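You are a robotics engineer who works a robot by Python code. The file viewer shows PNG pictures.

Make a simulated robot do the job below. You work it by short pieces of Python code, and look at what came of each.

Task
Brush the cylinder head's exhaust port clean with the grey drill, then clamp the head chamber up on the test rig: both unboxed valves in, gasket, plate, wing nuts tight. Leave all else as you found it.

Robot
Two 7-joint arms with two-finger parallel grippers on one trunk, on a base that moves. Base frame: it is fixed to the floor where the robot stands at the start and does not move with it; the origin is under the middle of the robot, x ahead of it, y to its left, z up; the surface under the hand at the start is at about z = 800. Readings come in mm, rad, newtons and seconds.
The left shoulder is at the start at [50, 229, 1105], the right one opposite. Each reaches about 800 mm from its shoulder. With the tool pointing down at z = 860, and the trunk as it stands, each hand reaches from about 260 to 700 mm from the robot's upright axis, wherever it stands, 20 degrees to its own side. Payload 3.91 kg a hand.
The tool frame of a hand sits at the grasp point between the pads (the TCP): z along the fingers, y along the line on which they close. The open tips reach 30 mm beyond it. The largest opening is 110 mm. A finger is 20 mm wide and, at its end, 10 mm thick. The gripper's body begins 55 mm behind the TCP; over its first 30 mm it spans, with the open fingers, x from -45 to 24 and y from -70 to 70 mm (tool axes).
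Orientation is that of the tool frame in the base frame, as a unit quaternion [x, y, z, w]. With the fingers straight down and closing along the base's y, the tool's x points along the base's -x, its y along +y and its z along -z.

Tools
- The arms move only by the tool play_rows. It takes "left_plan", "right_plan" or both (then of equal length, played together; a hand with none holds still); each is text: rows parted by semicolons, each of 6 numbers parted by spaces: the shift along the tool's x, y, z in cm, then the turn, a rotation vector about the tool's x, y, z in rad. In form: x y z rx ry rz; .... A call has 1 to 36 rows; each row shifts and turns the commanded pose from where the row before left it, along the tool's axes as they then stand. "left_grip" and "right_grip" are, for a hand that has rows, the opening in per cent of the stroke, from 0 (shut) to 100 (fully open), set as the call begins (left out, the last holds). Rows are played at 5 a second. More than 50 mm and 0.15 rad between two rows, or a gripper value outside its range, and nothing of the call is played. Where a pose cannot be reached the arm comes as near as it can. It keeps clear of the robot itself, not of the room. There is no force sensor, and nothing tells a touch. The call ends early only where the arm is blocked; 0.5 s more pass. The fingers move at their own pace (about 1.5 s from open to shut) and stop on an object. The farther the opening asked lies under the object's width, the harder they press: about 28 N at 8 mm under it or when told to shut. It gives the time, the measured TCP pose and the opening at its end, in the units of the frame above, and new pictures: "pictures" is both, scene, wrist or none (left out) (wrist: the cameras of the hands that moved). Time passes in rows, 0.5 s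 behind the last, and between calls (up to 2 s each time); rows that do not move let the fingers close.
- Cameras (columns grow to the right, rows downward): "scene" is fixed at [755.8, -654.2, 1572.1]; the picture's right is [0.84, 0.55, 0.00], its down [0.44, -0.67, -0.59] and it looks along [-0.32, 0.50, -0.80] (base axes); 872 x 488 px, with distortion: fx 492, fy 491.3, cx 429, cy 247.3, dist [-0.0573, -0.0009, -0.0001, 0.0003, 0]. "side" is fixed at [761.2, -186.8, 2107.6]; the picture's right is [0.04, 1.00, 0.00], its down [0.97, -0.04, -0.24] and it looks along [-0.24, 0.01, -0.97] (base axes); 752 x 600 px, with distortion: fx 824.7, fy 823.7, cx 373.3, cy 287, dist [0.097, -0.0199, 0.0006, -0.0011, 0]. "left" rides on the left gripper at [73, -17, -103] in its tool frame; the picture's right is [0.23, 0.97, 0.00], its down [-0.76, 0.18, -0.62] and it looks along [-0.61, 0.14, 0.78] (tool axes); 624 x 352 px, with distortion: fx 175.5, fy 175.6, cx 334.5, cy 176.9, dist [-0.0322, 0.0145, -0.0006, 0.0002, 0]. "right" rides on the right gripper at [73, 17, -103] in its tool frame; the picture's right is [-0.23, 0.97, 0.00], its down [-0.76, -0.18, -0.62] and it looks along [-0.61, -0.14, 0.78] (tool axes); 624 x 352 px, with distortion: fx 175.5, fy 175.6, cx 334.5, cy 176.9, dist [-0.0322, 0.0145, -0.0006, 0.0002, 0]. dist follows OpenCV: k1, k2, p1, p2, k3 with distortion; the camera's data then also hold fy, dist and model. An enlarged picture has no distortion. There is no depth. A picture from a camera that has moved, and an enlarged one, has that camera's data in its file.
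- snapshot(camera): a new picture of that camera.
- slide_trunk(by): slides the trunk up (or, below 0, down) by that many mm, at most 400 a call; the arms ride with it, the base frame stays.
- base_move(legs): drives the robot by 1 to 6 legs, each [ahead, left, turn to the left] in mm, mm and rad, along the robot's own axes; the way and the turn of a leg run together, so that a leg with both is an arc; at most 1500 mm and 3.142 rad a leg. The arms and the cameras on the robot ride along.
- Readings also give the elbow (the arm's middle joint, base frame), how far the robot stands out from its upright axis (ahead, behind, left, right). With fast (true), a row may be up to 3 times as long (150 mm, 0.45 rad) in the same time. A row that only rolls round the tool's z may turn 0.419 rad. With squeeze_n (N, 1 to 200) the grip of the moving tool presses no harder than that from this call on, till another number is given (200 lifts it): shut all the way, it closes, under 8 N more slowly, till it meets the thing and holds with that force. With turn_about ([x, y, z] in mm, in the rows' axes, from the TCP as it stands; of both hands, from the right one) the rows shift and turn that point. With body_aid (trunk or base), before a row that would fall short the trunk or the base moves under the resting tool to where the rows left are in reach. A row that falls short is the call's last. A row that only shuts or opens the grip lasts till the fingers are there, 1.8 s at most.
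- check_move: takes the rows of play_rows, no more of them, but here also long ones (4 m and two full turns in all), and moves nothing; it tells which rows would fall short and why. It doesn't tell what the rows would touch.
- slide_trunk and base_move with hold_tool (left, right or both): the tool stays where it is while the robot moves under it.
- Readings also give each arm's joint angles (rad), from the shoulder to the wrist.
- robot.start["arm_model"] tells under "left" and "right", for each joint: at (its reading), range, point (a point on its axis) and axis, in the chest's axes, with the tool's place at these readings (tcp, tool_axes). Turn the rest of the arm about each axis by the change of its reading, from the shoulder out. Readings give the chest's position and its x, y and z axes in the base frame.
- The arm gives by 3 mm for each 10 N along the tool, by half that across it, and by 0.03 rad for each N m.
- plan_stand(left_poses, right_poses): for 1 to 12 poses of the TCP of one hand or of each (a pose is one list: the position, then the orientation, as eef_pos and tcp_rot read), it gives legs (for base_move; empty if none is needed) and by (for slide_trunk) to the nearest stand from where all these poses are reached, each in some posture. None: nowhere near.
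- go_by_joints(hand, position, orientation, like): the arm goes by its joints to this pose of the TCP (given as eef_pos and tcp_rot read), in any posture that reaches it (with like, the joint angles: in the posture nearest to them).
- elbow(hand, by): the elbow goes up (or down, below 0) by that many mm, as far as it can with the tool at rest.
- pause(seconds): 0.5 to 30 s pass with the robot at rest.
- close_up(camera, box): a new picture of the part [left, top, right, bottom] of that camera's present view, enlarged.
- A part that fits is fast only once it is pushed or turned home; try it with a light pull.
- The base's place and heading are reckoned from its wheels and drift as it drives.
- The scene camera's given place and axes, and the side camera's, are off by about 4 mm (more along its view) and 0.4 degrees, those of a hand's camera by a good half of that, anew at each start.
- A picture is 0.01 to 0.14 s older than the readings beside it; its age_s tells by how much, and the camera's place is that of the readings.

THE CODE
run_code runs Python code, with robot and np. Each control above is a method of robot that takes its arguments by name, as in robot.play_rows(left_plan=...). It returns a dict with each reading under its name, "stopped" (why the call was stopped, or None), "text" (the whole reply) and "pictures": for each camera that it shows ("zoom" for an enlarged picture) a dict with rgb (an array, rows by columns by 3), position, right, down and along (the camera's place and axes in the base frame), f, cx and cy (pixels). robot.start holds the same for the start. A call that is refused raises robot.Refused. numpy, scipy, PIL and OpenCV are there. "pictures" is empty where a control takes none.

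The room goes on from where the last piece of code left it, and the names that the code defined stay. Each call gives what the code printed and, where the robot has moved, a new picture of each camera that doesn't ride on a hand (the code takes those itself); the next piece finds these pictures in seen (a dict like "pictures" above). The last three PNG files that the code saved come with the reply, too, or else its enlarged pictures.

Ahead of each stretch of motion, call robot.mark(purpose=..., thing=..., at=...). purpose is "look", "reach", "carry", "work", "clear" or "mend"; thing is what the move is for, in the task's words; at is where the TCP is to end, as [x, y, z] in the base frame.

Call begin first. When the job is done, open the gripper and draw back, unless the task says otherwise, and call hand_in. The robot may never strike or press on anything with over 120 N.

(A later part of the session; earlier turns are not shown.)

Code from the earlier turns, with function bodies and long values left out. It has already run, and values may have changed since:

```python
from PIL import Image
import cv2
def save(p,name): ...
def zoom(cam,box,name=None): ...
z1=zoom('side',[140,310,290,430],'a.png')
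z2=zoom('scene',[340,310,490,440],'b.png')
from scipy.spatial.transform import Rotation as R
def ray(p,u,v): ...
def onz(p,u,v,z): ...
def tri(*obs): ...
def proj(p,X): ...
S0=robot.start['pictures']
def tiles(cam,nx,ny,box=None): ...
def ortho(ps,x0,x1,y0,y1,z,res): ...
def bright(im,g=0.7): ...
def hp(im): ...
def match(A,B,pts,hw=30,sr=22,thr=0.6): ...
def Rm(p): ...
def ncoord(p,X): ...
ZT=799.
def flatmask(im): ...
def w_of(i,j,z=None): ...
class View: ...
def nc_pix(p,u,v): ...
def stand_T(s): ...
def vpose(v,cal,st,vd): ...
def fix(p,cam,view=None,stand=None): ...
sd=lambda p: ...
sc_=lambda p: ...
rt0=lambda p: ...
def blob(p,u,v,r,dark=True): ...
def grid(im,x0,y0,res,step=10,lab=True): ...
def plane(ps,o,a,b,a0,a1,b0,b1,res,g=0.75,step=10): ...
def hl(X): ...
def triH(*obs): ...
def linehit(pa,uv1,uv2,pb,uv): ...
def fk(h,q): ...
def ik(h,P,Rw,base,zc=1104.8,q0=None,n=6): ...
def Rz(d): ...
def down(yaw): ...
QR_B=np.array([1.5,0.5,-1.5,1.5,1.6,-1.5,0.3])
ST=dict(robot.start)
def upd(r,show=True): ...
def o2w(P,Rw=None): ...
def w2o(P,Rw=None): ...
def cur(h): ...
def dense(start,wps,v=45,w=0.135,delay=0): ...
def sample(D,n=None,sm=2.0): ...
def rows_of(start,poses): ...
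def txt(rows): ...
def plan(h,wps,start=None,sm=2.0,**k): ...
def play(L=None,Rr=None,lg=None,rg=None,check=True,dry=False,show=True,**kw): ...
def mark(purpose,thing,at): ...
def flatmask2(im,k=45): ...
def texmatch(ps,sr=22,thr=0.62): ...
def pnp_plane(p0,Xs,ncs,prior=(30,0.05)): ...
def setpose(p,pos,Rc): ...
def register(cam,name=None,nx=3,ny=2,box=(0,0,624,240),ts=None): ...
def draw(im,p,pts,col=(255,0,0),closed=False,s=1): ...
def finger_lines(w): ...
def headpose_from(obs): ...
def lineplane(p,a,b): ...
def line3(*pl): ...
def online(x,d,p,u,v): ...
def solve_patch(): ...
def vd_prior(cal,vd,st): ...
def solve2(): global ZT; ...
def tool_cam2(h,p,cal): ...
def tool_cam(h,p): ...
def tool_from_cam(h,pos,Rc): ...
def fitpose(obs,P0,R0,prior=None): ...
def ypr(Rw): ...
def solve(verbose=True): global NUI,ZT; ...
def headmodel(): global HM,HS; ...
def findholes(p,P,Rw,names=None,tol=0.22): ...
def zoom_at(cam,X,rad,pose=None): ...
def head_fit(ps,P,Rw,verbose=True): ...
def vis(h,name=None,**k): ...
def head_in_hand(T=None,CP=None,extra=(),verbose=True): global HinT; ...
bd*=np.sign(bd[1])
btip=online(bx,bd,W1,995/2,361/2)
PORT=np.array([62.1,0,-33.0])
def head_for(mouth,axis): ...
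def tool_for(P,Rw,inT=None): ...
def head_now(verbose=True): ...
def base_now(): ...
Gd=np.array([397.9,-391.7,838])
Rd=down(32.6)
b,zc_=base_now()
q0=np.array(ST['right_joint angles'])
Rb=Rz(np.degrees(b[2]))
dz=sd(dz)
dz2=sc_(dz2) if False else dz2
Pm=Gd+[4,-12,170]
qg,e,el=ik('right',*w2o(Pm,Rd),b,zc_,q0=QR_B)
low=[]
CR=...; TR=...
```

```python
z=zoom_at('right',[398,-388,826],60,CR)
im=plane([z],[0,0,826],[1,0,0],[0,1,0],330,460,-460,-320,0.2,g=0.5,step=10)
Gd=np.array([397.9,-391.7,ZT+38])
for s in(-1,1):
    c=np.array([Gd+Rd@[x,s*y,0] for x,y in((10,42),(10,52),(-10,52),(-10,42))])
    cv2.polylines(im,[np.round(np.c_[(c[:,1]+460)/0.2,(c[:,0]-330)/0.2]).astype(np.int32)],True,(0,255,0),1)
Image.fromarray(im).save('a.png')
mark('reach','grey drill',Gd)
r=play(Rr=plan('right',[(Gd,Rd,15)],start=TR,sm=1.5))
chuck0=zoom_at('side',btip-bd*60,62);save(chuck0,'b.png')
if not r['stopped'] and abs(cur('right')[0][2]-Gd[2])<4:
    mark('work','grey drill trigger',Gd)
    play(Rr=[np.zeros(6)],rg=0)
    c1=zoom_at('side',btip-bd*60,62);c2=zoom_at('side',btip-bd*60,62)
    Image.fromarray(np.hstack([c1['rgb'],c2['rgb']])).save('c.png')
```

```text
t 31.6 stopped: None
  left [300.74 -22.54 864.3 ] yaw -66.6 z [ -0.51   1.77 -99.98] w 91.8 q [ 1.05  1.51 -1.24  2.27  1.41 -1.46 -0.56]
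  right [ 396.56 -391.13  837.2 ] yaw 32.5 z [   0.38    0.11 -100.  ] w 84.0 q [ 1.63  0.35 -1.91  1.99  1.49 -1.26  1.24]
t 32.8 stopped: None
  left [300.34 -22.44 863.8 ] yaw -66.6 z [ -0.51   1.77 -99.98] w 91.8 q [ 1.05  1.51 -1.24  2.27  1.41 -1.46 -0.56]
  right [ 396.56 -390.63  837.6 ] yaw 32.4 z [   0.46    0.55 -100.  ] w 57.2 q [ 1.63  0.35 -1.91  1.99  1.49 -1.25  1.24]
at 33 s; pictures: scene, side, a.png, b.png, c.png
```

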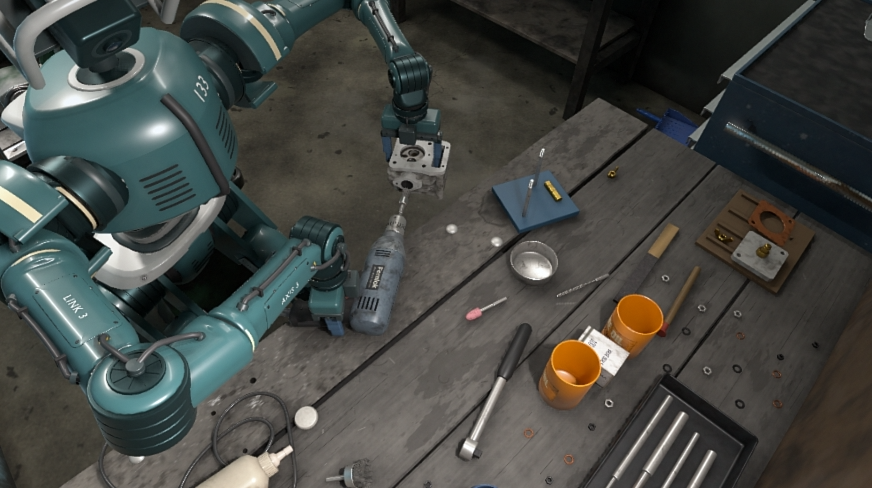

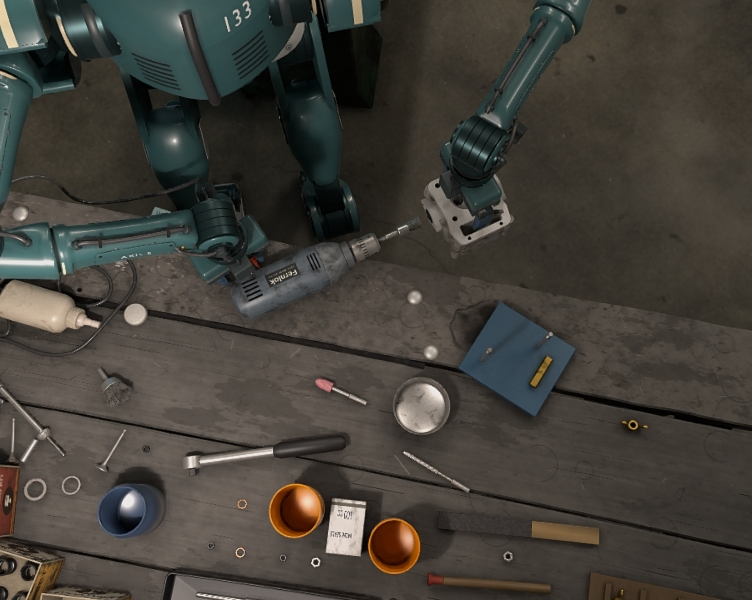

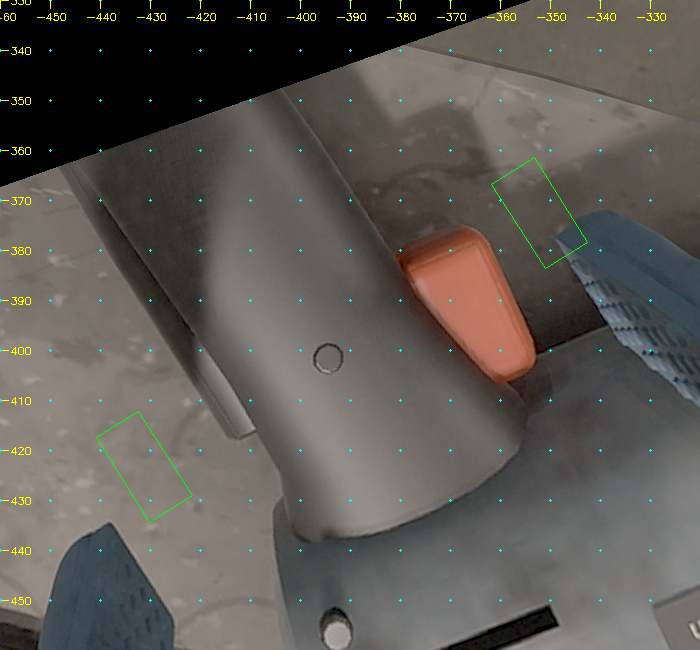

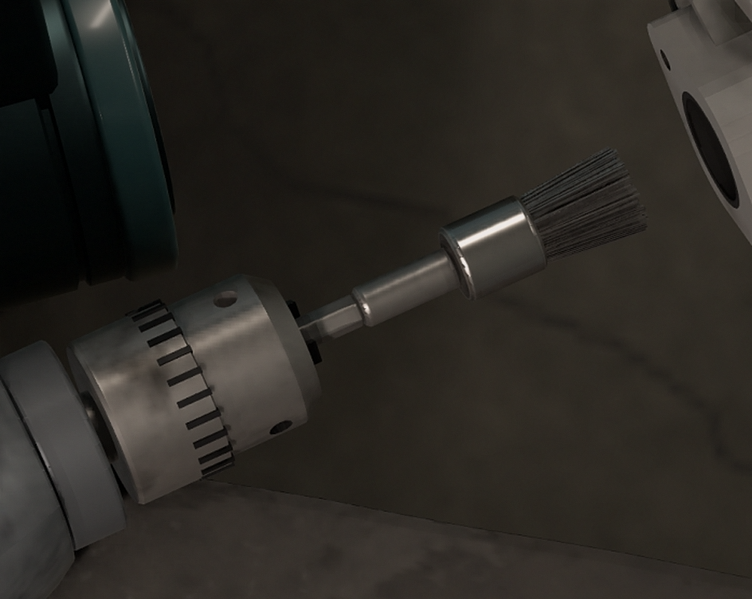

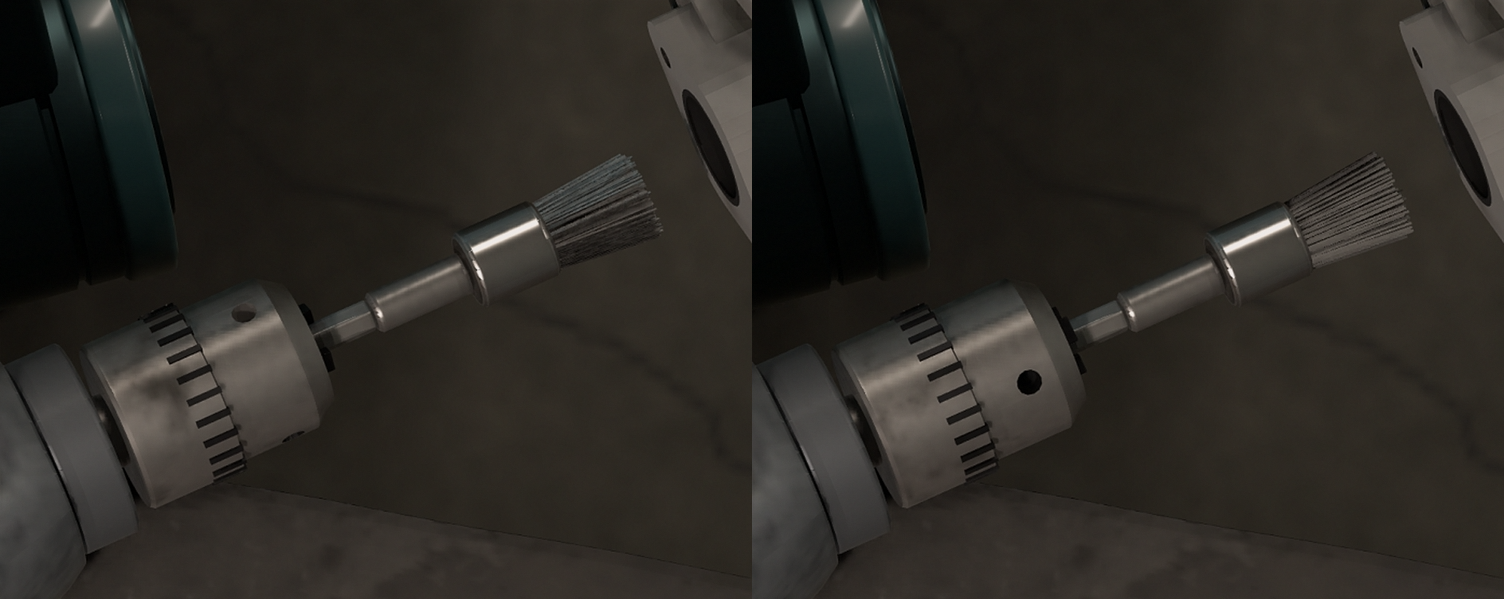

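```python
hP,hR,ps=head_now()
mouth=hP+hR@PORT;print('mouth',mouth)
def brush_views(tip,d,name='a.png',cams=('side','scene')):
    # strips along the expected axis, each at right angles to its camera's line of sight
    out=[];ims=[]
    for c in cams:
        p=zoom_at(c,tip-d*25,52);los=tip-p['position'];n=np.cross(d,los);n/=np.linalg.norm(n)
        ims.append(plane([p],tip,n,d,-22,22,-80,40,0.12,g=0.55,step=10));out.append((p,n))
    Image.fromarray(np.vstack(ims)).save(name);return out
BV=brush_views(btip,bd)
z=zoom('right',[520,130,624,215]);Image.fromarray(bright(z['rgb'],0.5)).resize((1248,700),Image.BICUBIC).save('b.png')
```

```text
head [302.03 -25.23 861.77] [-66.84   0.14  -1.15] [(0, 'h3', np.float64(0.1)), (0, 's1', np.float64(0.13)), (0, 's2', np.float64(0.07)), (1, 'h2', np.float64(0.03)), (1, 'h3', np.float64(0.06)), (1, 'h4', np.float64(0.03)), (1, 's1', np.float64(0.05)), (1, 's2', np.float64(0.07)), (1, 's3', np.float64(0.05)), (1, 's4', np.float64(0.01))]
 vs reading [ 1.52 -2.13  0.91] [ 0.03 -0.31  0.03]
mouth [326.37 -81.65 827.57]
at 37 s; pictures: a.png, b.png
```

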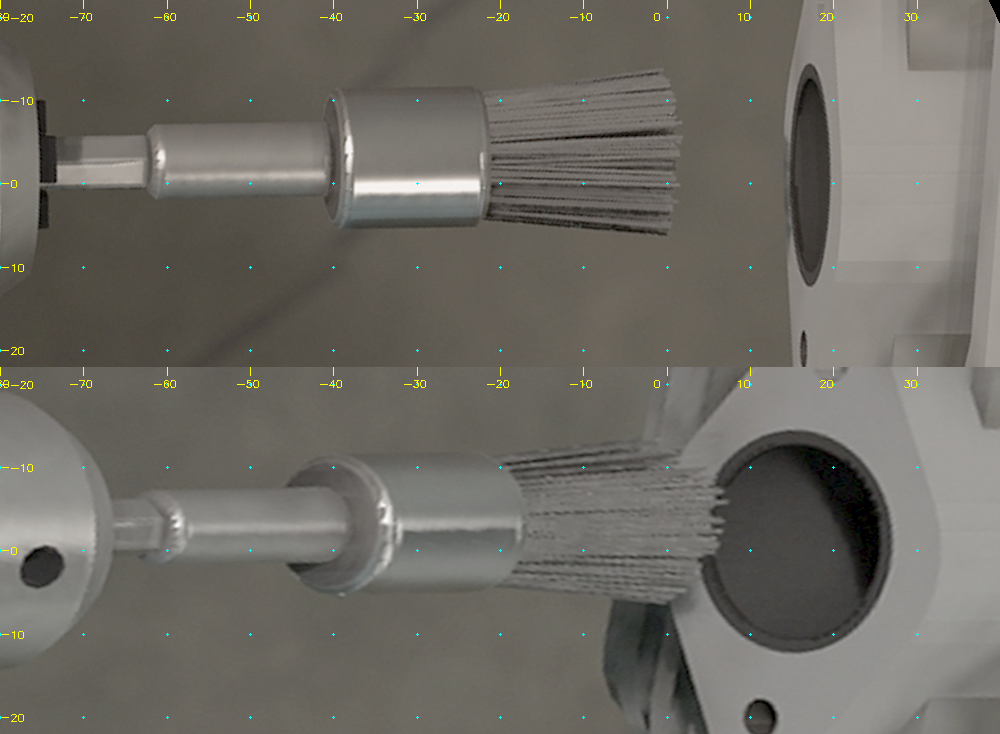

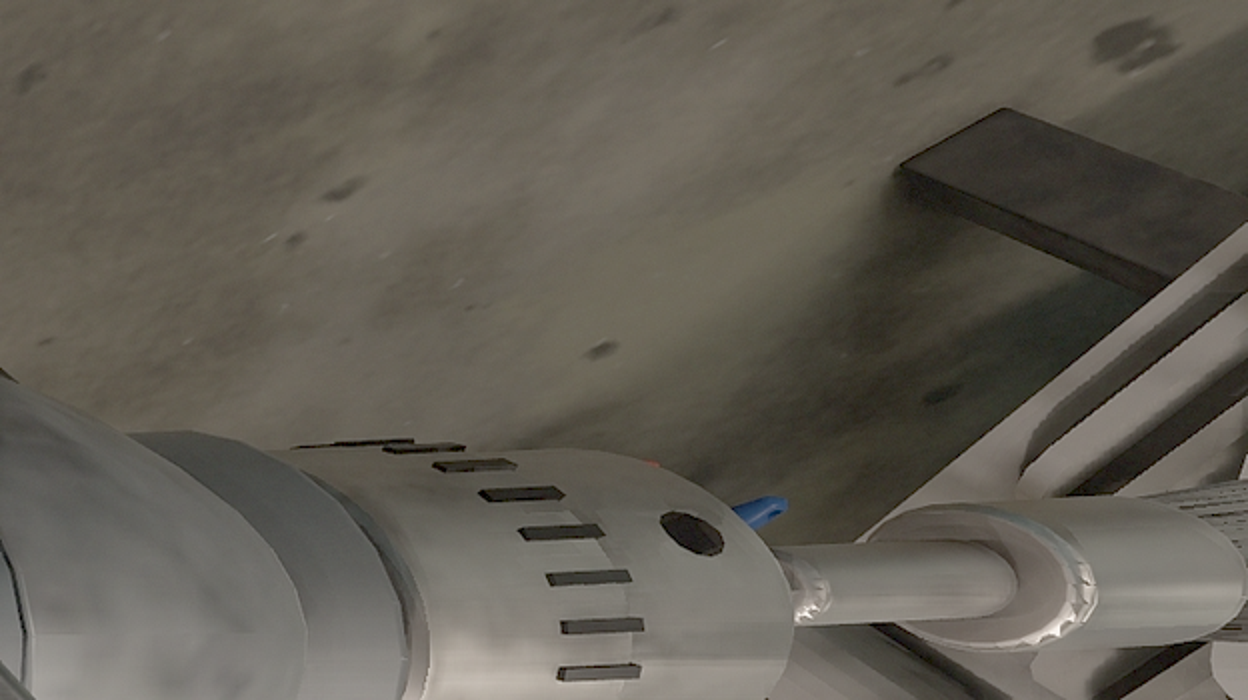

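```python
def rod_offset(p,tip,d,s0,s1,width,rng=8):
    los=tip+d*(s0+s1)/2-p['position'];n=np.cross(d,los);n/=np.linalg.norm(n);res=0.05
    im=plane([p],tip,n,d,-width/2-rng,width/2+rng,s0,s1,res,g=0.6,step=0).astype(float)
    ok=(im.sum(2)>0).all(0);prof=im[:,ok].mean(1);g=np.linalg.norm(np.gradient(cv2.GaussianBlur(prof,(1,0),sigmaX=0.1,sigmaY=2),axis=0),axis=1)
    g=np.minimum(g,np.percentile(g,97));best=(-1,0,0)
    for w in np.arange(width-0.5,width+0.55,0.05):
        k=int(round(w/res));s=np.sqrt(g[:-k]*g[k:]);i=int(s.argmax())
        if s[i]>best[0]:best=(s[i],-width/2-rng+(i+k/2)*res,w)
    X=tip+d*(s0+s1)/2+n*best[1];m=np.cross(d,X-p['position']);m/=np.linalg.norm(m)
    return best[1],best[2],X,m
def rod_fit(ps,tip,d,segs,wdir=0.02):
    e1=np.cross(d,[0,0,1.]) if abs(d[2])<0.9 else np.cross(d,[0,1.,0]);e1/=np.linalg.norm(e1);e2=np.cross(e1,d);A=[];b=[]
    for p in ps:
        for s0,s1,w in segs:
            try:o,ww,X,m=rod_offset(p,tip,d,s0,s1,w)
            except Exception as ex: continue
            s=(s0+s1)/2;A.append([m@e1,m@e2,s*(m@e1),s*(m@e2)]);b.append(m@(X-tip-d*s));print('  seg',s,'off %.2f w %.2f'%(o,ww),m)
    A=np.array(A+[[0,0,0.1/wdir,0],[0,0,0,0.1/wdir]]);b=np.array(b+[0,0]);x=np.linalg.lstsq(A,b,rcond=None)[0]
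    print('  resid',A@x-b);d2=d+e1*x[2]+e2*x[3]
    return tip+e1*x[0]+e2*x[1],d2/np.linalg.norm(d2)
TR,CR=vis('right')
pr=zoom_at('right',btip-bd*35,45,CR)
BS=[(-55,-47,9),(-31,-27,17)]
bt2,bd2=rod_fit([BV[0][0],BV[1][0],pr],btip+[3,1.3,0],bd,BS,0.01);print(bt2,bd2)
print('tip in head',hR.T@(bt2-hP),'dir',hR.T@bd2)
BV=brush_views(bt2,bd2,cams=('side','scene'))
los=bt2-pr['position'];n=np.cross(bd2,los);n/=np.linalg.norm(n)
Image.fromarray(plane([pr],bt2,n,bd2,-22,22,-80,40,0.12,g=0.55,step=10)).save('b.png')
```

```text
right inliers 27 of 31 med 0.11 dpos [-0.39 -0.68  1.06] drot mrad [-0.51  4.29  1.52]
 tool by vision [ 396.58 -391.08  838.2 ] reading [ 396.56 -390.63  837.6 ] z [   0.3     0.51 -100.  ]
  seg -51.0 off 0.18 w 8.55 [-0.88 -0.39  0.27]
  seg -29.0 off -0.05 w 16.90 [-0.88 -0.39  0.27]
  seg -51.0 off 0.05 w 8.50 [-0.9  -0.39  0.21]
  seg -29.0 off -0.15 w 16.90 [-0.9  -0.39  0.21]
  seg -51.0 off 0.62 w 8.75 [-0.6  -0.24 -0.76]
  seg -29.0 off -6.70 w 16.50 [-0.57 -0.23 -0.79]
  resid [ 0.16 -0.06  0.24 -0.29 -1.19  1.17  0.82  2.2 ]
[340.15 -95.86 843.33] [-0.31  0.92  0.23]
tip in head [ 80.28   7.17 -16.93] dir [-0.97  0.08  0.21]
at 43 s; pictures: a.png, b.png
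```

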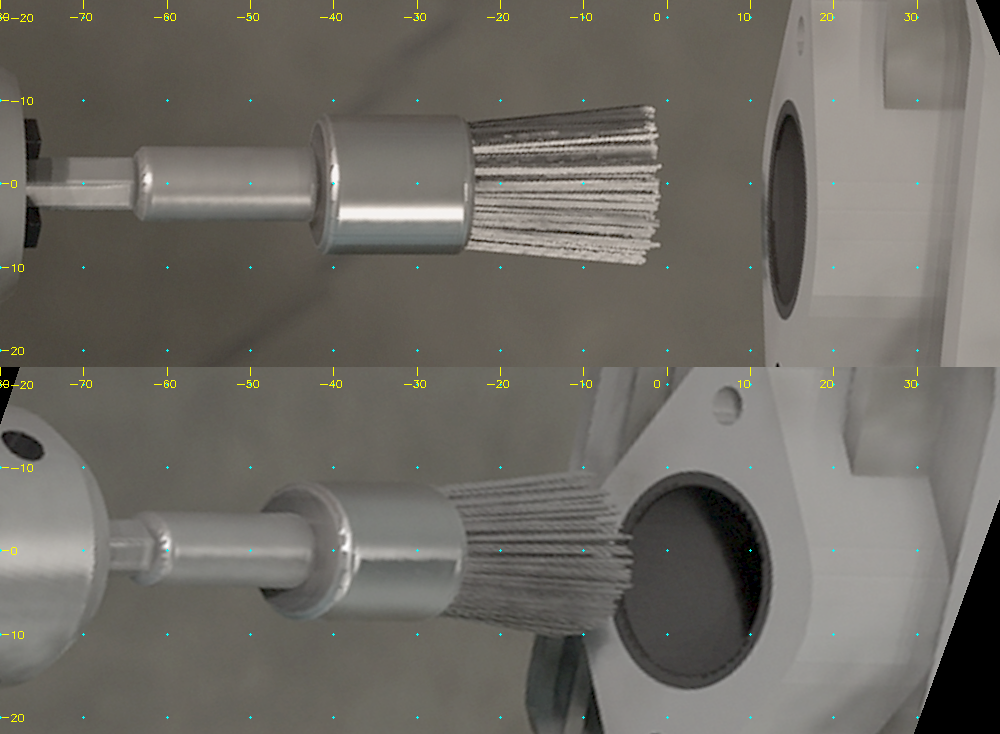

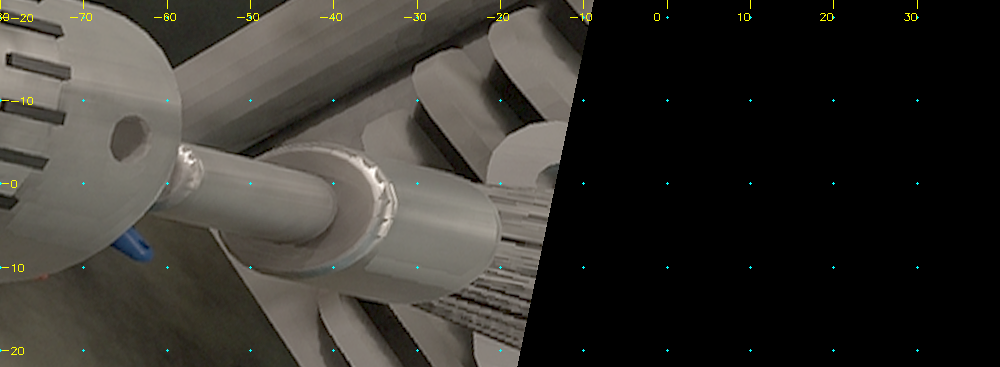

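```python
def rod_fit(pairs,tip,d,wdir=0.02,rng=2.5,verbose=True):
    e1=np.cross(d,[0,0,1.]) if abs(d[2])<0.9 else np.cross(d,[0,1.,0]);e1/=np.linalg.norm(e1);e2=np.cross(e1,d);A=[];b=[]
    for p,segs in pairs:
        for s0,s1,w in segs:
            o,ww,X,m=rod_offset(p,tip,d,s0,s1,w,rng)
            s=(s0+s1)/2;A.append([m@e1,m@e2,s*(m@e1),s*(m@e2)]);b.append(m@(X-tip-d*s))
            if verbose:print('  seg',s,'off %.2f w %.2f'%(o,ww),m)
    A=np.array(A+[[0,0,0.1/wdir,0],[0,0,0,0.1/wdir]]);b=np.array(b+[0,0]);x=np.linalg.lstsq(A,b,rcond=None)[0]
    if verbose:print('  resid',A@x-b)
    d2=d+e1*x[2]+e2*x[3]
    return tip+e1*x[0]+e2*x[1],d2/np.linalg.norm(d2)
BS=[(-55,-47,8.7),(-31,-27,17)]
bt2,bd2=rod_fit([(BV[0][0],BS),(BV[1][0],BS),(pr,BS[:1])],btip+[3,1.3,0],bd,0.004);print(bt2,bd2)
print('tip in head',hR.T@(bt2-hP),'dir',hR.T@bd2)
# corner boss of the head, from the first pictures
Xb=tri((sd(z1),513,488),(sc_(z2),590,203))[0];print('boss top',hl(Xb))
Xb2=tri((sd(z1),548,505),(sc_(z2),586,266))[0];print('boss low',hl(Xb2))
E1=onz(sd(S0['side']),400,264,ZT);E2=onz(sd(S0['side']),752,327,ZT);en=np.cross((E2-E1)/np.linalg.norm(E2-E1),[0,0,1]);print(E1,en)
for D in(0,15,20,25):
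    P,Rw=head_for(bt2-bd2*D,bd2);print(D,'clear',-(en@(P+Rw@np.r_[hl(Xb)[:2],-60]-E1))-6)
z=zoom_at('scene',hP+hR@[46,66,-60],60);im=bright(z['rgb'],0.55).copy()
draw(im,z,[E1-(E2-E1)*0.1,E1+(E2-E1)*0.4]);th=np.linspace(0,6.28,30)
for zz in(-20,-78): draw(im,z,[hP+hR@(np.r_[hl(Xb)[:2],zz]+6*np.array([np.cos(t),np.sin(t),0])) for t in th],(0,255,0))
Image.fromarray(im).save('a.png')
```

```text
seg -51.0 off 0.18 w 8.55 [-0.88 -0.39  0.27]
  seg -29.0 off 0.00 w 16.90 [-0.88 -0.39  0.27]
  seg -51.0 off -0.15 w 8.20 [-0.9  -0.39  0.21]
  seg -29.0 off -0.22 w 16.95 [-0.9  -0.39  0.21]
  seg -51.0 off 0.68 w 8.85 [-0.6  -0.24 -0.76]
  resid [-0.22 -0.1   0.15  0.17 -0.02  0.06 -0.01]
[336.29 -97.25 830.5 ] [-0.39  0.92  0.02]
tip in head [ 80.28   3.01 -29.73] dir [-1. -0.  0.]
boss top [ 47.16  66.6  -13.57]
boss low [ 47.05  67.14 -82.36]
[ 397.57 -131.95  798.99] [ 0.97 -0.22  0.  ]
0 clear 16.822589126037773
15 clear 7.978403822593304
20 clear 5.030342054778499
25 clear 2.0822802869636394
at 45 s; pictures: a.png
```

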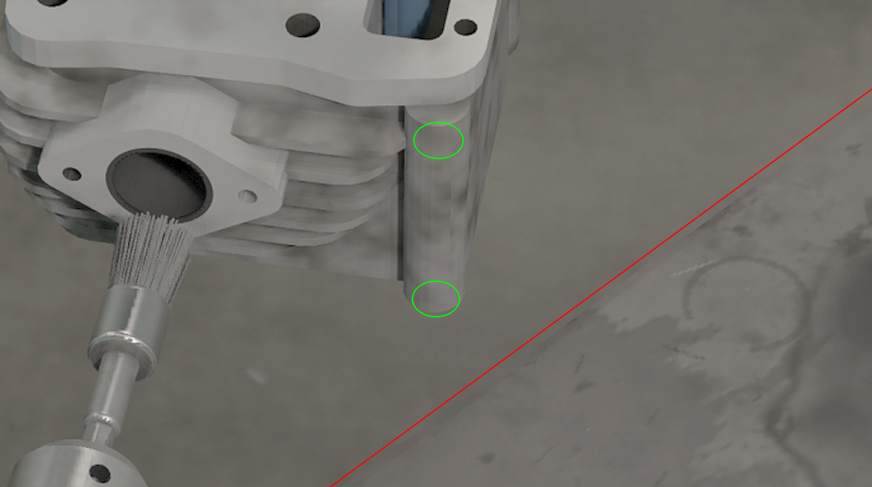

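```python
def tool_of_head(P,Rw): return tool_for(P,Rw)
Tn=tool_for(hP,hR);Tt=tool_for(*head_for(bt2+bd2*18.2,bd2))
print(Tt[0]-Tn[0])
bh=bd2*[1,1,0];bh/=np.linalg.norm(bh)
Ddrill0=TR
L=plan('left',[(Tt[0],Tt[1],3)],start=Tn,sm=1)
Rr=plan('right',[(TR[0]+bh*15,None,4)],start=TR,sm=1)
mark('work','exhaust port',TR[0]+bh*15)
play(L,Rr)
hP,hR,ps=head_now()
def brush_now(guess,d,show=True):
    global TR,CR
    TR,CR=vis('right')
    a,b=zoom_at('side',guess-d*25,52),zoom_at('scene',guess-d*25,52);pr=zoom_at('right',guess-d*45,45,CR)
    t,dd=rod_fit([(a,BS),(b,BS),(pr,BS[:1])],guess,d,0.006,rng=3.5)
    ims=[]
    for p in(a,b,pr):
        n=np.cross(dd,t-p['position']);n/=np.linalg.norm(n);ims.append(plane([p],t,n,dd,-18,18,-80,40,0.12,g=0.55,step=10))
    Image.fromarray(np.vstack(ims)).save('a.png');return t,dd
bt3,bd3=brush_now(bt2+bh*15,bd2)
print(bt3,bd3,'tip in head',hR.T@(bt3-hP),'dir',hR.T@bd3*100)
```

```text
[2.89 1.18 3.29]
t 46.7 stopped: None
  left [304.54 -22.04 869.1 ] yaw -66.6 z [ -0.68   1.88 -99.98] w 91.7 q [ 1.06  1.5  -1.23  2.26  1.42 -1.48 -0.56]
  right [ 392.86 -377.53  837.4 ] yaw 32.1 z [   0.44   -0.08 -100.  ] w 57.2 q [ 1.62  0.3  -1.9   1.96  1.49 -1.27  1.27]
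head [305.02 -24.84 865.38] [-66.82   0.37  -1.06] [(0, 'h3', np.float64(0.05)), (0, 's1', np.float64(0.06)), (0, 's2', np.float64(0.02)), (1, 'h2', np.float64(0.01)), (1, 'h3', np.float64(0.02)), (1, 'h4', np.float64(0.02)), (1, 's1', np.float64(0.02)), (1, 's2', np.float64(0.02)), (1, 's3', np.float64(0.03)), (1, 's4', np.float64(0.01))]
 vs reading [ 0.32 -2.14 -0.77] [-0.12 -0.18 -0.01]
right inliers 30 of 32 med 0.10 dpos [-1.28 -0.58  1.53] drot mrad [-0.55  0.06  1.49]
 tool by vision [ 392.37 -379.08  837.97] reading [ 392.86 -377.53  837.4 ] z [   0.52   -0.11 -100.  ]
  seg -51.0 off -1.52 w 8.45 [-0.88 -0.38  0.26]
  seg -29.0 off -1.72 w 16.95 [-0.88 -0.38  0.26]
  seg -51.0 off -1.55 w 8.80 [-0.9  -0.39  0.21]
  seg -29.0 off -1.85 w 16.90 [-0.9  -0.39  0.21]
  seg -51.0 off -0.87 w 8.65 [-0.6  -0.24 -0.76]
  resid [-0.05 -0.01 -0.04  0.1  -0.    0.12 -0.02]
[332.17 -82.69 830.23] [-0.39  0.92  0.02] tip in head [ 64.54   2.14 -33.9 ] dir [-100.      0.65   -0.16]
at 51 s; pictures: scene, side, a.png
```

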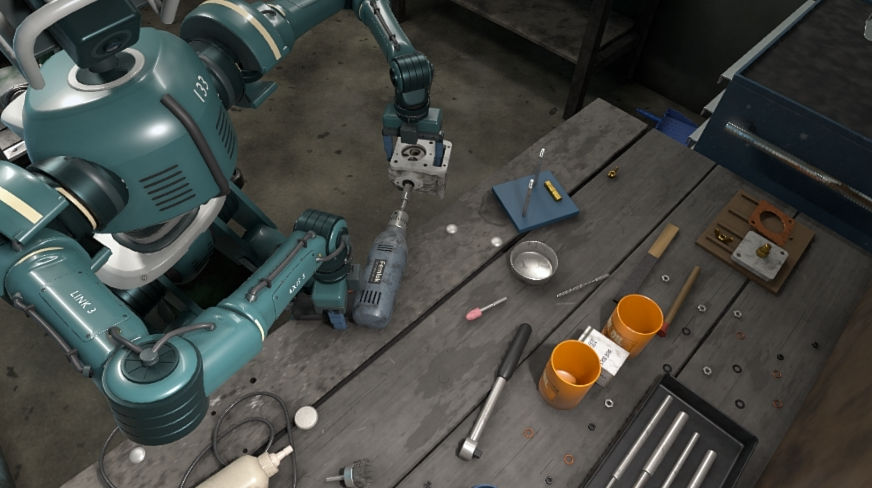

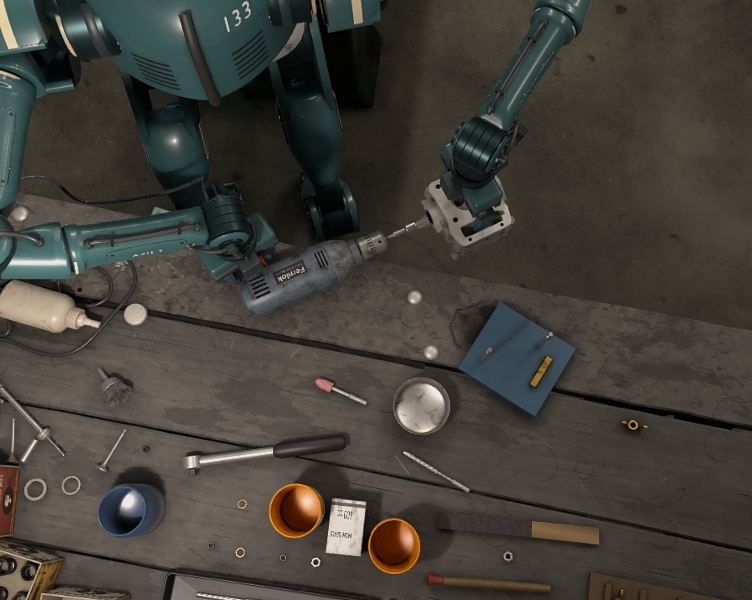

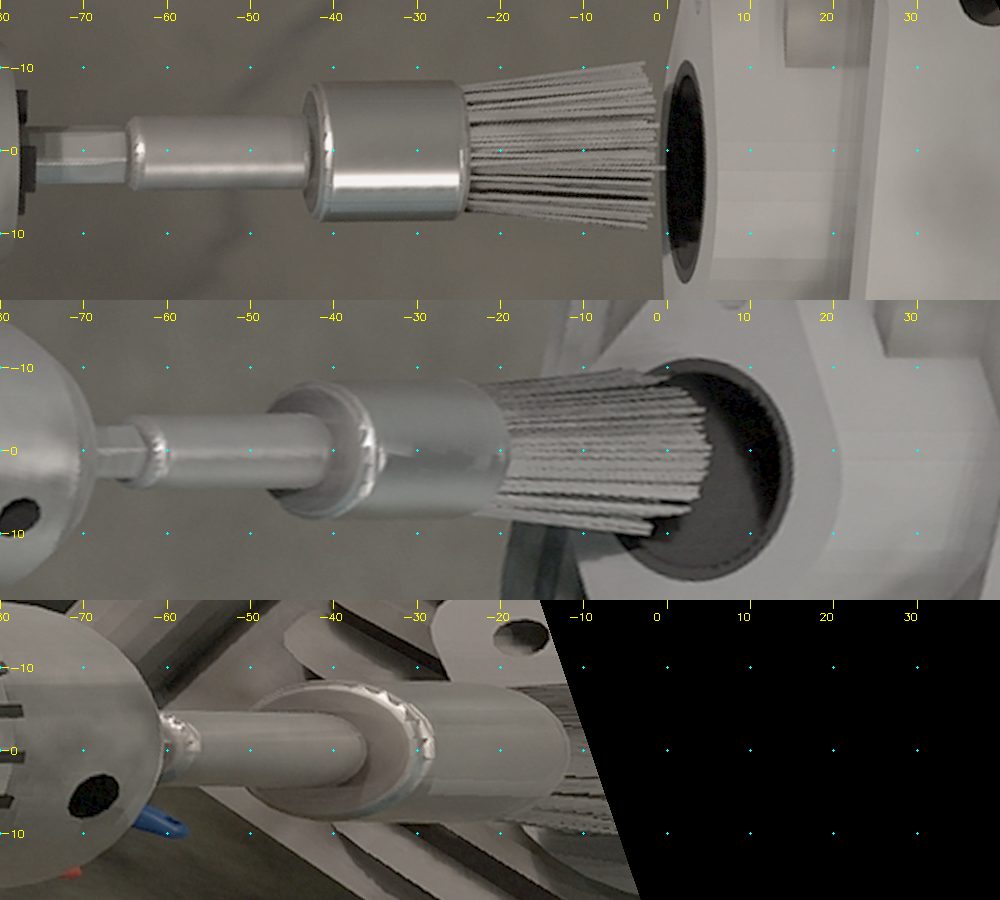

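```python
bt3=bt3-bd3*2.7
Tn=tool_for(hP,hR)
Ta=tool_for(*head_for(bt3+bd3*4,bd3));print(Ta[0]-Tn[0])
bh=bd3*[1,1,0];bh/=np.linalg.norm(bh)
L=plan('left',[(Ta[0],Ta[1],1.5),(Ta[0]-bd3*11,None,1.6)],start=Tn,sm=1)
Rr=plan('right',[(TR[0]+bh*16,None,2.3)],start=TR,sm=1,delay=2)
mark('work','exhaust port',TR[0]+bh*16)
play(L,Rr)
hP,hR,ps=head_now()
BS=[(-57,-49,8.7)]
TR,CR=vis('right')
a,b=zoom_at('side',bt3+bh*16-bd3*25,52),zoom_at('scene',bt3+bh*16-bd3*25,52);pr=zoom_at('right',bt3+bh*16-bd3*45,45,CR)
bt4,bd4=rod_fit([(a,BS),(b,BS),(pr,BS)],bt3+bh*16,bd3,0.003,rng=3.5)
print(bt4,bd4,'tip in head',hR.T@(bt4-hP),'dir',hR.T@bd4*100)
def strips(ps,t,dd,name='a.png'):
    ims=[]
    for p in ps:
        n=np.cross(dd,t-p['position']);n/=np.linalg.norm(n);ims.append(plane([p],t,n,dd,-18,18,-90,30,0.12,g=0.55,step=10))
    Image.fromarray(np.vstack(ims)).save(name)
strips((a,b,pr),bt4,bd4)
H1,z=head_in_hand();Image.fromarray(bright(z['rgb'],0.55)).save('b.png')
```

```text
[ 2.81  0.04 -1.02]
t 53.5 stopped: None
  left [313.54 -32.94 868.1 ] yaw -67.2 z [ -0.89   1.55 -99.98] w 91.7 q [ 1.06  1.45 -1.23  2.25  1.41 -1.5  -0.53]
  right [ 384.86 -361.43  837.1 ] yaw 31.8 z [  0.99  -0.55 -99.99] w 57.1 q [ 1.62  0.24 -1.9   1.94  1.5  -1.26  1.3 ]
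head [313.84 -35.27 864.35] [-67.17   0.6   -1.36] [(0, 'h3', np.float64(0.04)), (0, 's1', np.float64(0.05)), (0, 's2', np.float64(0.02)), (1, 'h2', np.float64(0.01)), (1, 'h3', np.float64(0.02)), (1, 'h4', np.float64(0.03)), (1, 's1', np.float64(0.02)), (1, 's2', np.float64(0.01)), (1, 's3', np.float64(0.01)), (1, 's4', np.float64(0.01))]
 vs reading [ 0.15 -1.66 -0.81] [ 0.37 -0.07  0.22]
right inliers 32 of 34 med 0.13 dpos [-1.28 -0.84  0.38] drot mrad [0.52 1.32 1.78]
 tool by vision [ 386.11 -364.87  837.67] reading [ 384.86 -361.43  837.1 ] z [  0.95  -0.35 -99.99]
  seg -53.0 off 0.45 w 8.20 [-0.89 -0.38  0.27]
  seg -53.0 off -0.10 w 8.20 [-0.9  -0.38  0.22]
  seg -53.0 off -0.20 w 8.90 [-0.6  -0.24 -0.76]
  resid [-0.26  0.27 -0.01 -0.   -0.  ]
[326.93 -70.47 830.55] [-0.39  0.92  0.02] tip in head [ 38.39  -1.58 -32.82] dir [-100.      0.04   -0.8 ]
in-hand change [-0.72  0.11  0.81] [-0.04  0.53 -0.18] 5
at 59 s; pictures: scene, side, a.png, b.png
```

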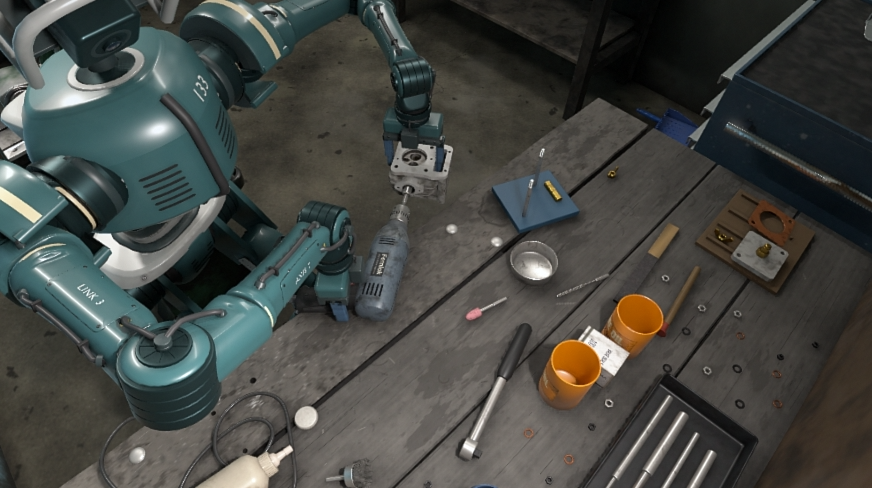

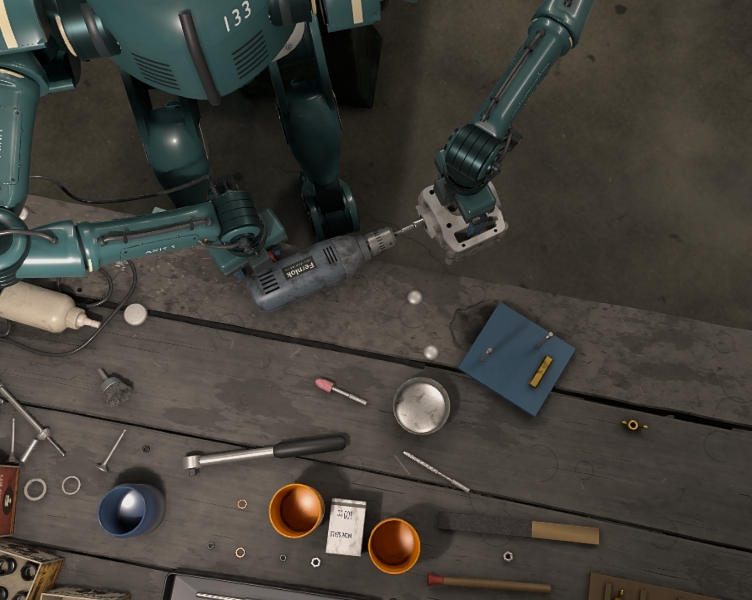

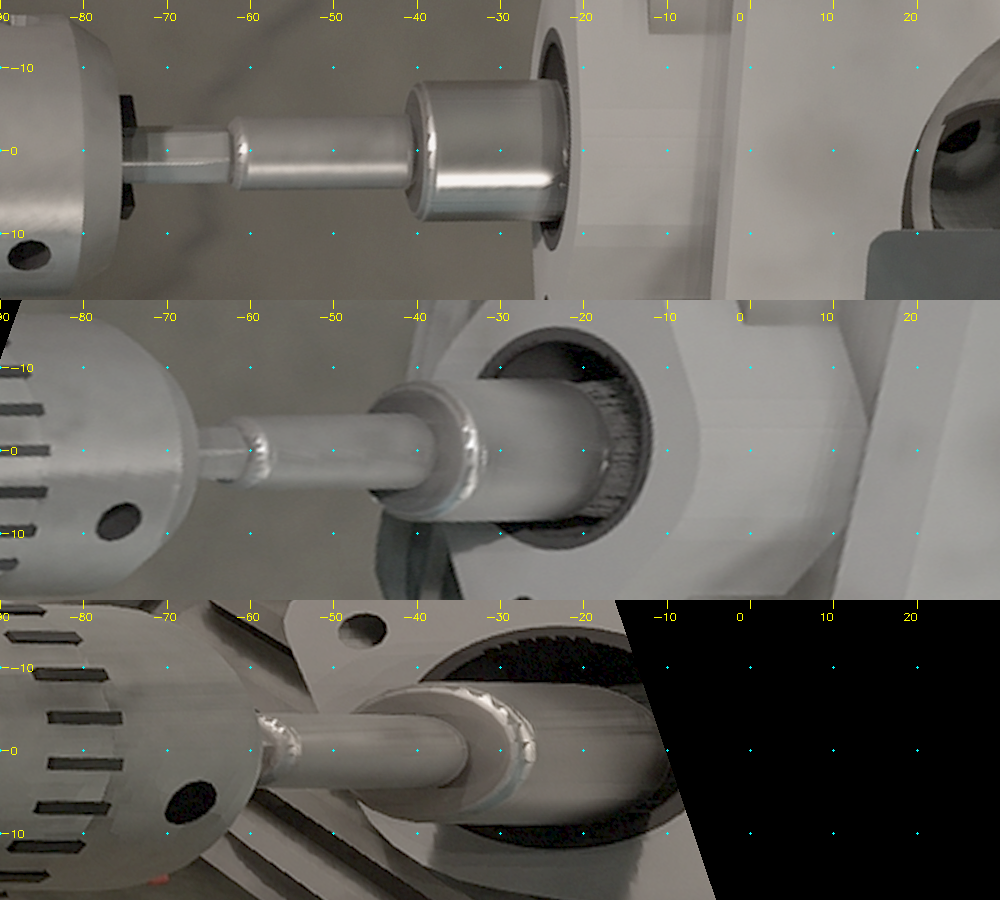

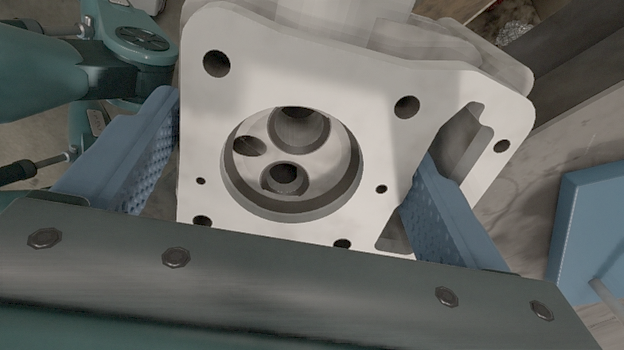

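```python
HinT=H1
def port_pic(name=None,P=None,Rw=None):
    P=hP if P is None else P;Rw=hR if Rw is None else Rw
    p=zoom_at('scene',P+Rw@PORT,24)
    im=plane([p],P+Rw@PORT,-Rw[:,2],Rw[:,1],-22,22,-30,30,0.1,g=0.55,step=0)
    if name: Image.fromarray(im).save(name)
    return im
PI=[port_pic()]
def stroke_poses(Ds,rs,ph,tip,d):
    out=[]
    for D,r_,a in zip(Ds,rs,ph):
        P,Rw=head_for(tip-d*D,d);out.append(tool_for(P+Rw@[0,r_*np.cos(a),r_*np.sin(a)],Rw))
    return out
n=36;k=np.arange(1,n+1)
Ds=np.interp(k,[0,8,9,23,24,36],[23.7,40,40,7,7,36]);rs=np.interp(k,[0,3,33,36],[0,2.6,2.6,0]);ph=k*2*np.pi/7
Tn=tool_for(hP,hR);poses=stroke_poses(Ds,rs,ph,bt4,bd4)
mark('work','exhaust port',poses[-1][0])
r=play(rows_of(Tn,poses))
hP,hR,ps=head_now();print('tip in head',hR.T@(bt4-hP))
PI.append(port_pic());Image.fromarray(np.hstack(PI)).save('a.png')
H1,z=head_in_hand()
zz=zoom_at('left',HinT[0]+HinT[1]@[13,0,-14],18,(tool_cam('left',{})['position'],Rm(tool_cam('left',{}))));Image.fromarray(bright(zz['rgb'],0.5)).save('b.png')
```

```text
t 68.4 stopped: None
  left [315.44 -43.24 868.5 ] yaw -67.0 z [ -0.61   0.89 -99.99] w 91.7 q [ 1.04  1.42 -1.21  2.26  1.41 -1.51 -0.5 ]
  right [ 384.56 -362.53  837.5 ] yaw 32.1 z [   0.88   -0.16 -100.  ] w 57.1 q [ 1.62  0.24 -1.9   1.94  1.5  -1.26  1.3 ]
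head [315.81 -46.28 863.65] [-67.05   0.72  -1.24] [(0, 'h3', np.float64(0.1)), (0, 's1', np.float64(0.15)), (0, 's2', np.float64(0.06)), (1, 'h2', np.float64(0.05)), (1, 'h3', np.float64(0.05)), (1, 'h4', np.float64(0.04)), (1, 's1', np.float64(0.12)), (1, 's2', np.float64(0.1)), (1, 's3', np.float64(0.05)), (1, 's4', np.float64(0.06))]
 vs reading [-0.17 -1.73 -1.09] [ 0.12  0.04 -0.  ]
tip in head [ 27.43   0.91 -32.43]
in-hand change [-0.11  0.01  0.05] [-0.01  0.22 -0.07] 5
at 71 s; pictures: scene, side, a.png, b.png
```

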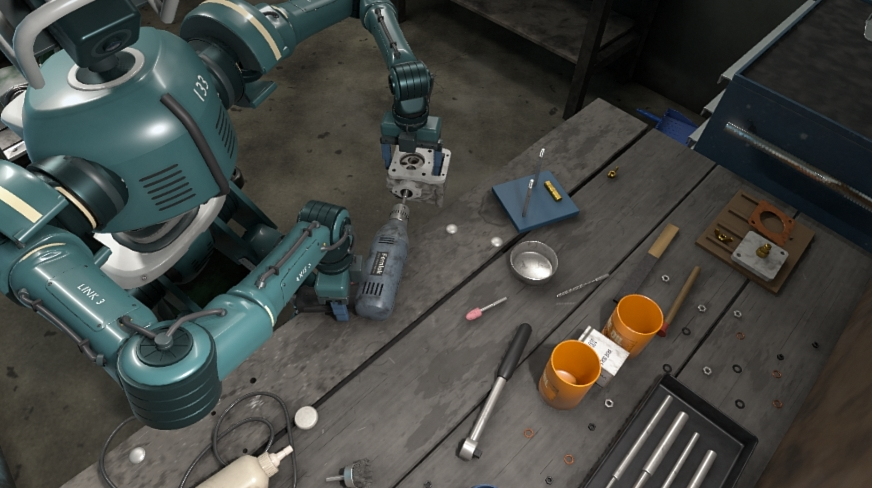

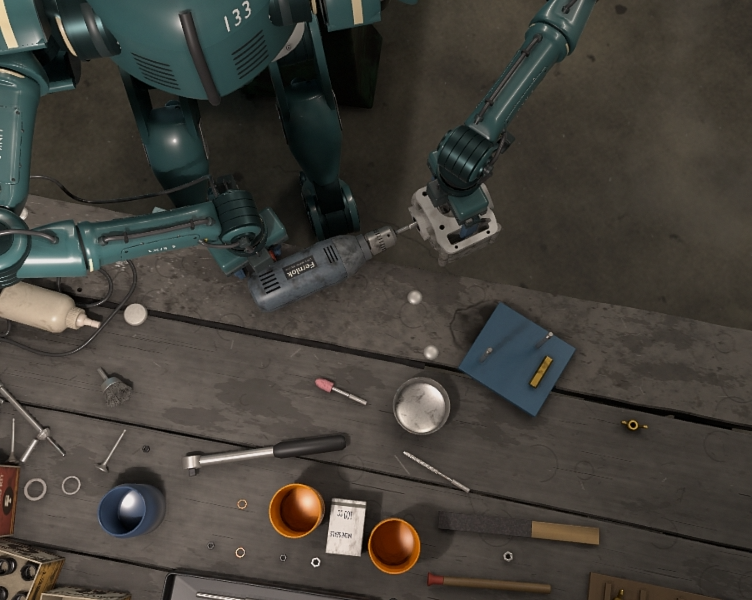

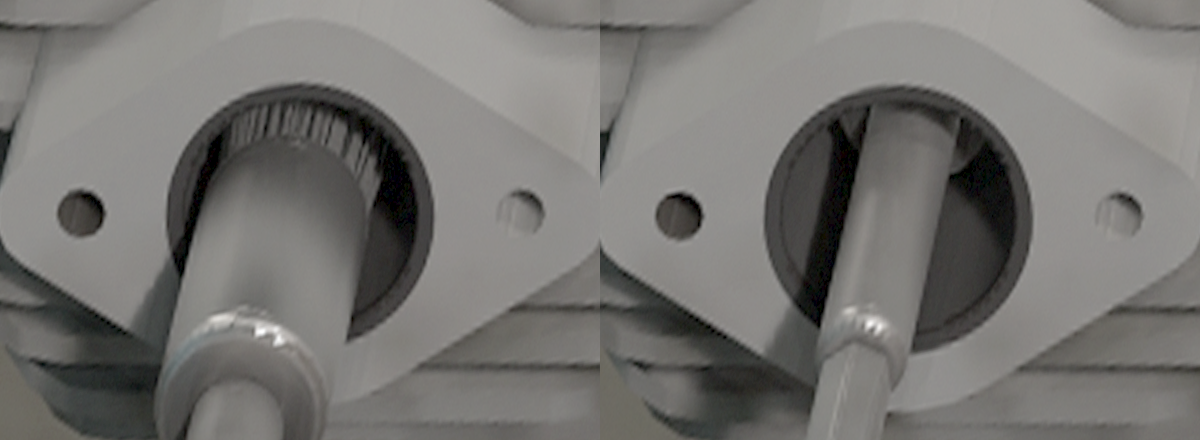

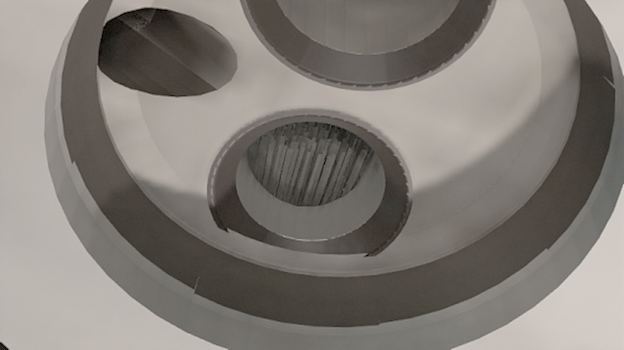

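```python
HinT=H1
TR,CR=vis('right')
z=zoom_at('right',TR[0]+TR[1]@[0,12,10],42,CR);Image.fromarray(bright(z['rgb'],0.5)).resize((1248,700),Image.BICUBIC).save('a.png')
ims=[]
for i in range(6):
    r=robot.close_up(camera='side',box=[355,220,415,260]);p=r['pictures']['zoom'];print(r.get('clock'),p['age_s'],r['text'][:120]);ims.append(cv2.resize(bright(p['rgb'],0.6),(376,300)))
Image.fromarray(np.vstack([np.hstack(ims[:3]),np.hstack(ims[3:])])).save('b.png')
z=zoom_at('side',TR[0]+TR[1]@[0,12,10],45);Image.fromarray(bright(z['rgb'],0.5)).save('c.png')
```

```text
right inliers 32 of 33 med 0.12 dpos [ 0.08 -1.43  1.85] drot mrad [-1.28  0.74  2.14]
 tool by vision [ 385.65 -363.86  837.63] reading [ 384.56 -362.53  837.5 ] z [  1.03  -0.23 -99.99]
None 0.105 12.55 times; it has an f, cx and cy of its own
None 0.109 12.55 times; it has an f, cx and cy of its own
None 0.1 12.55 times; it has an f, cx and cy of its own
None 0.09 12.55 times; it has an f, cx and cy of its own
None 0.081 12.55 times; it has an f, cx and cy of its own
None 0.095 12.55 times; it has an f, cx and cy of its own
at 78 s; pictures: a.png, b.png, c.png
```

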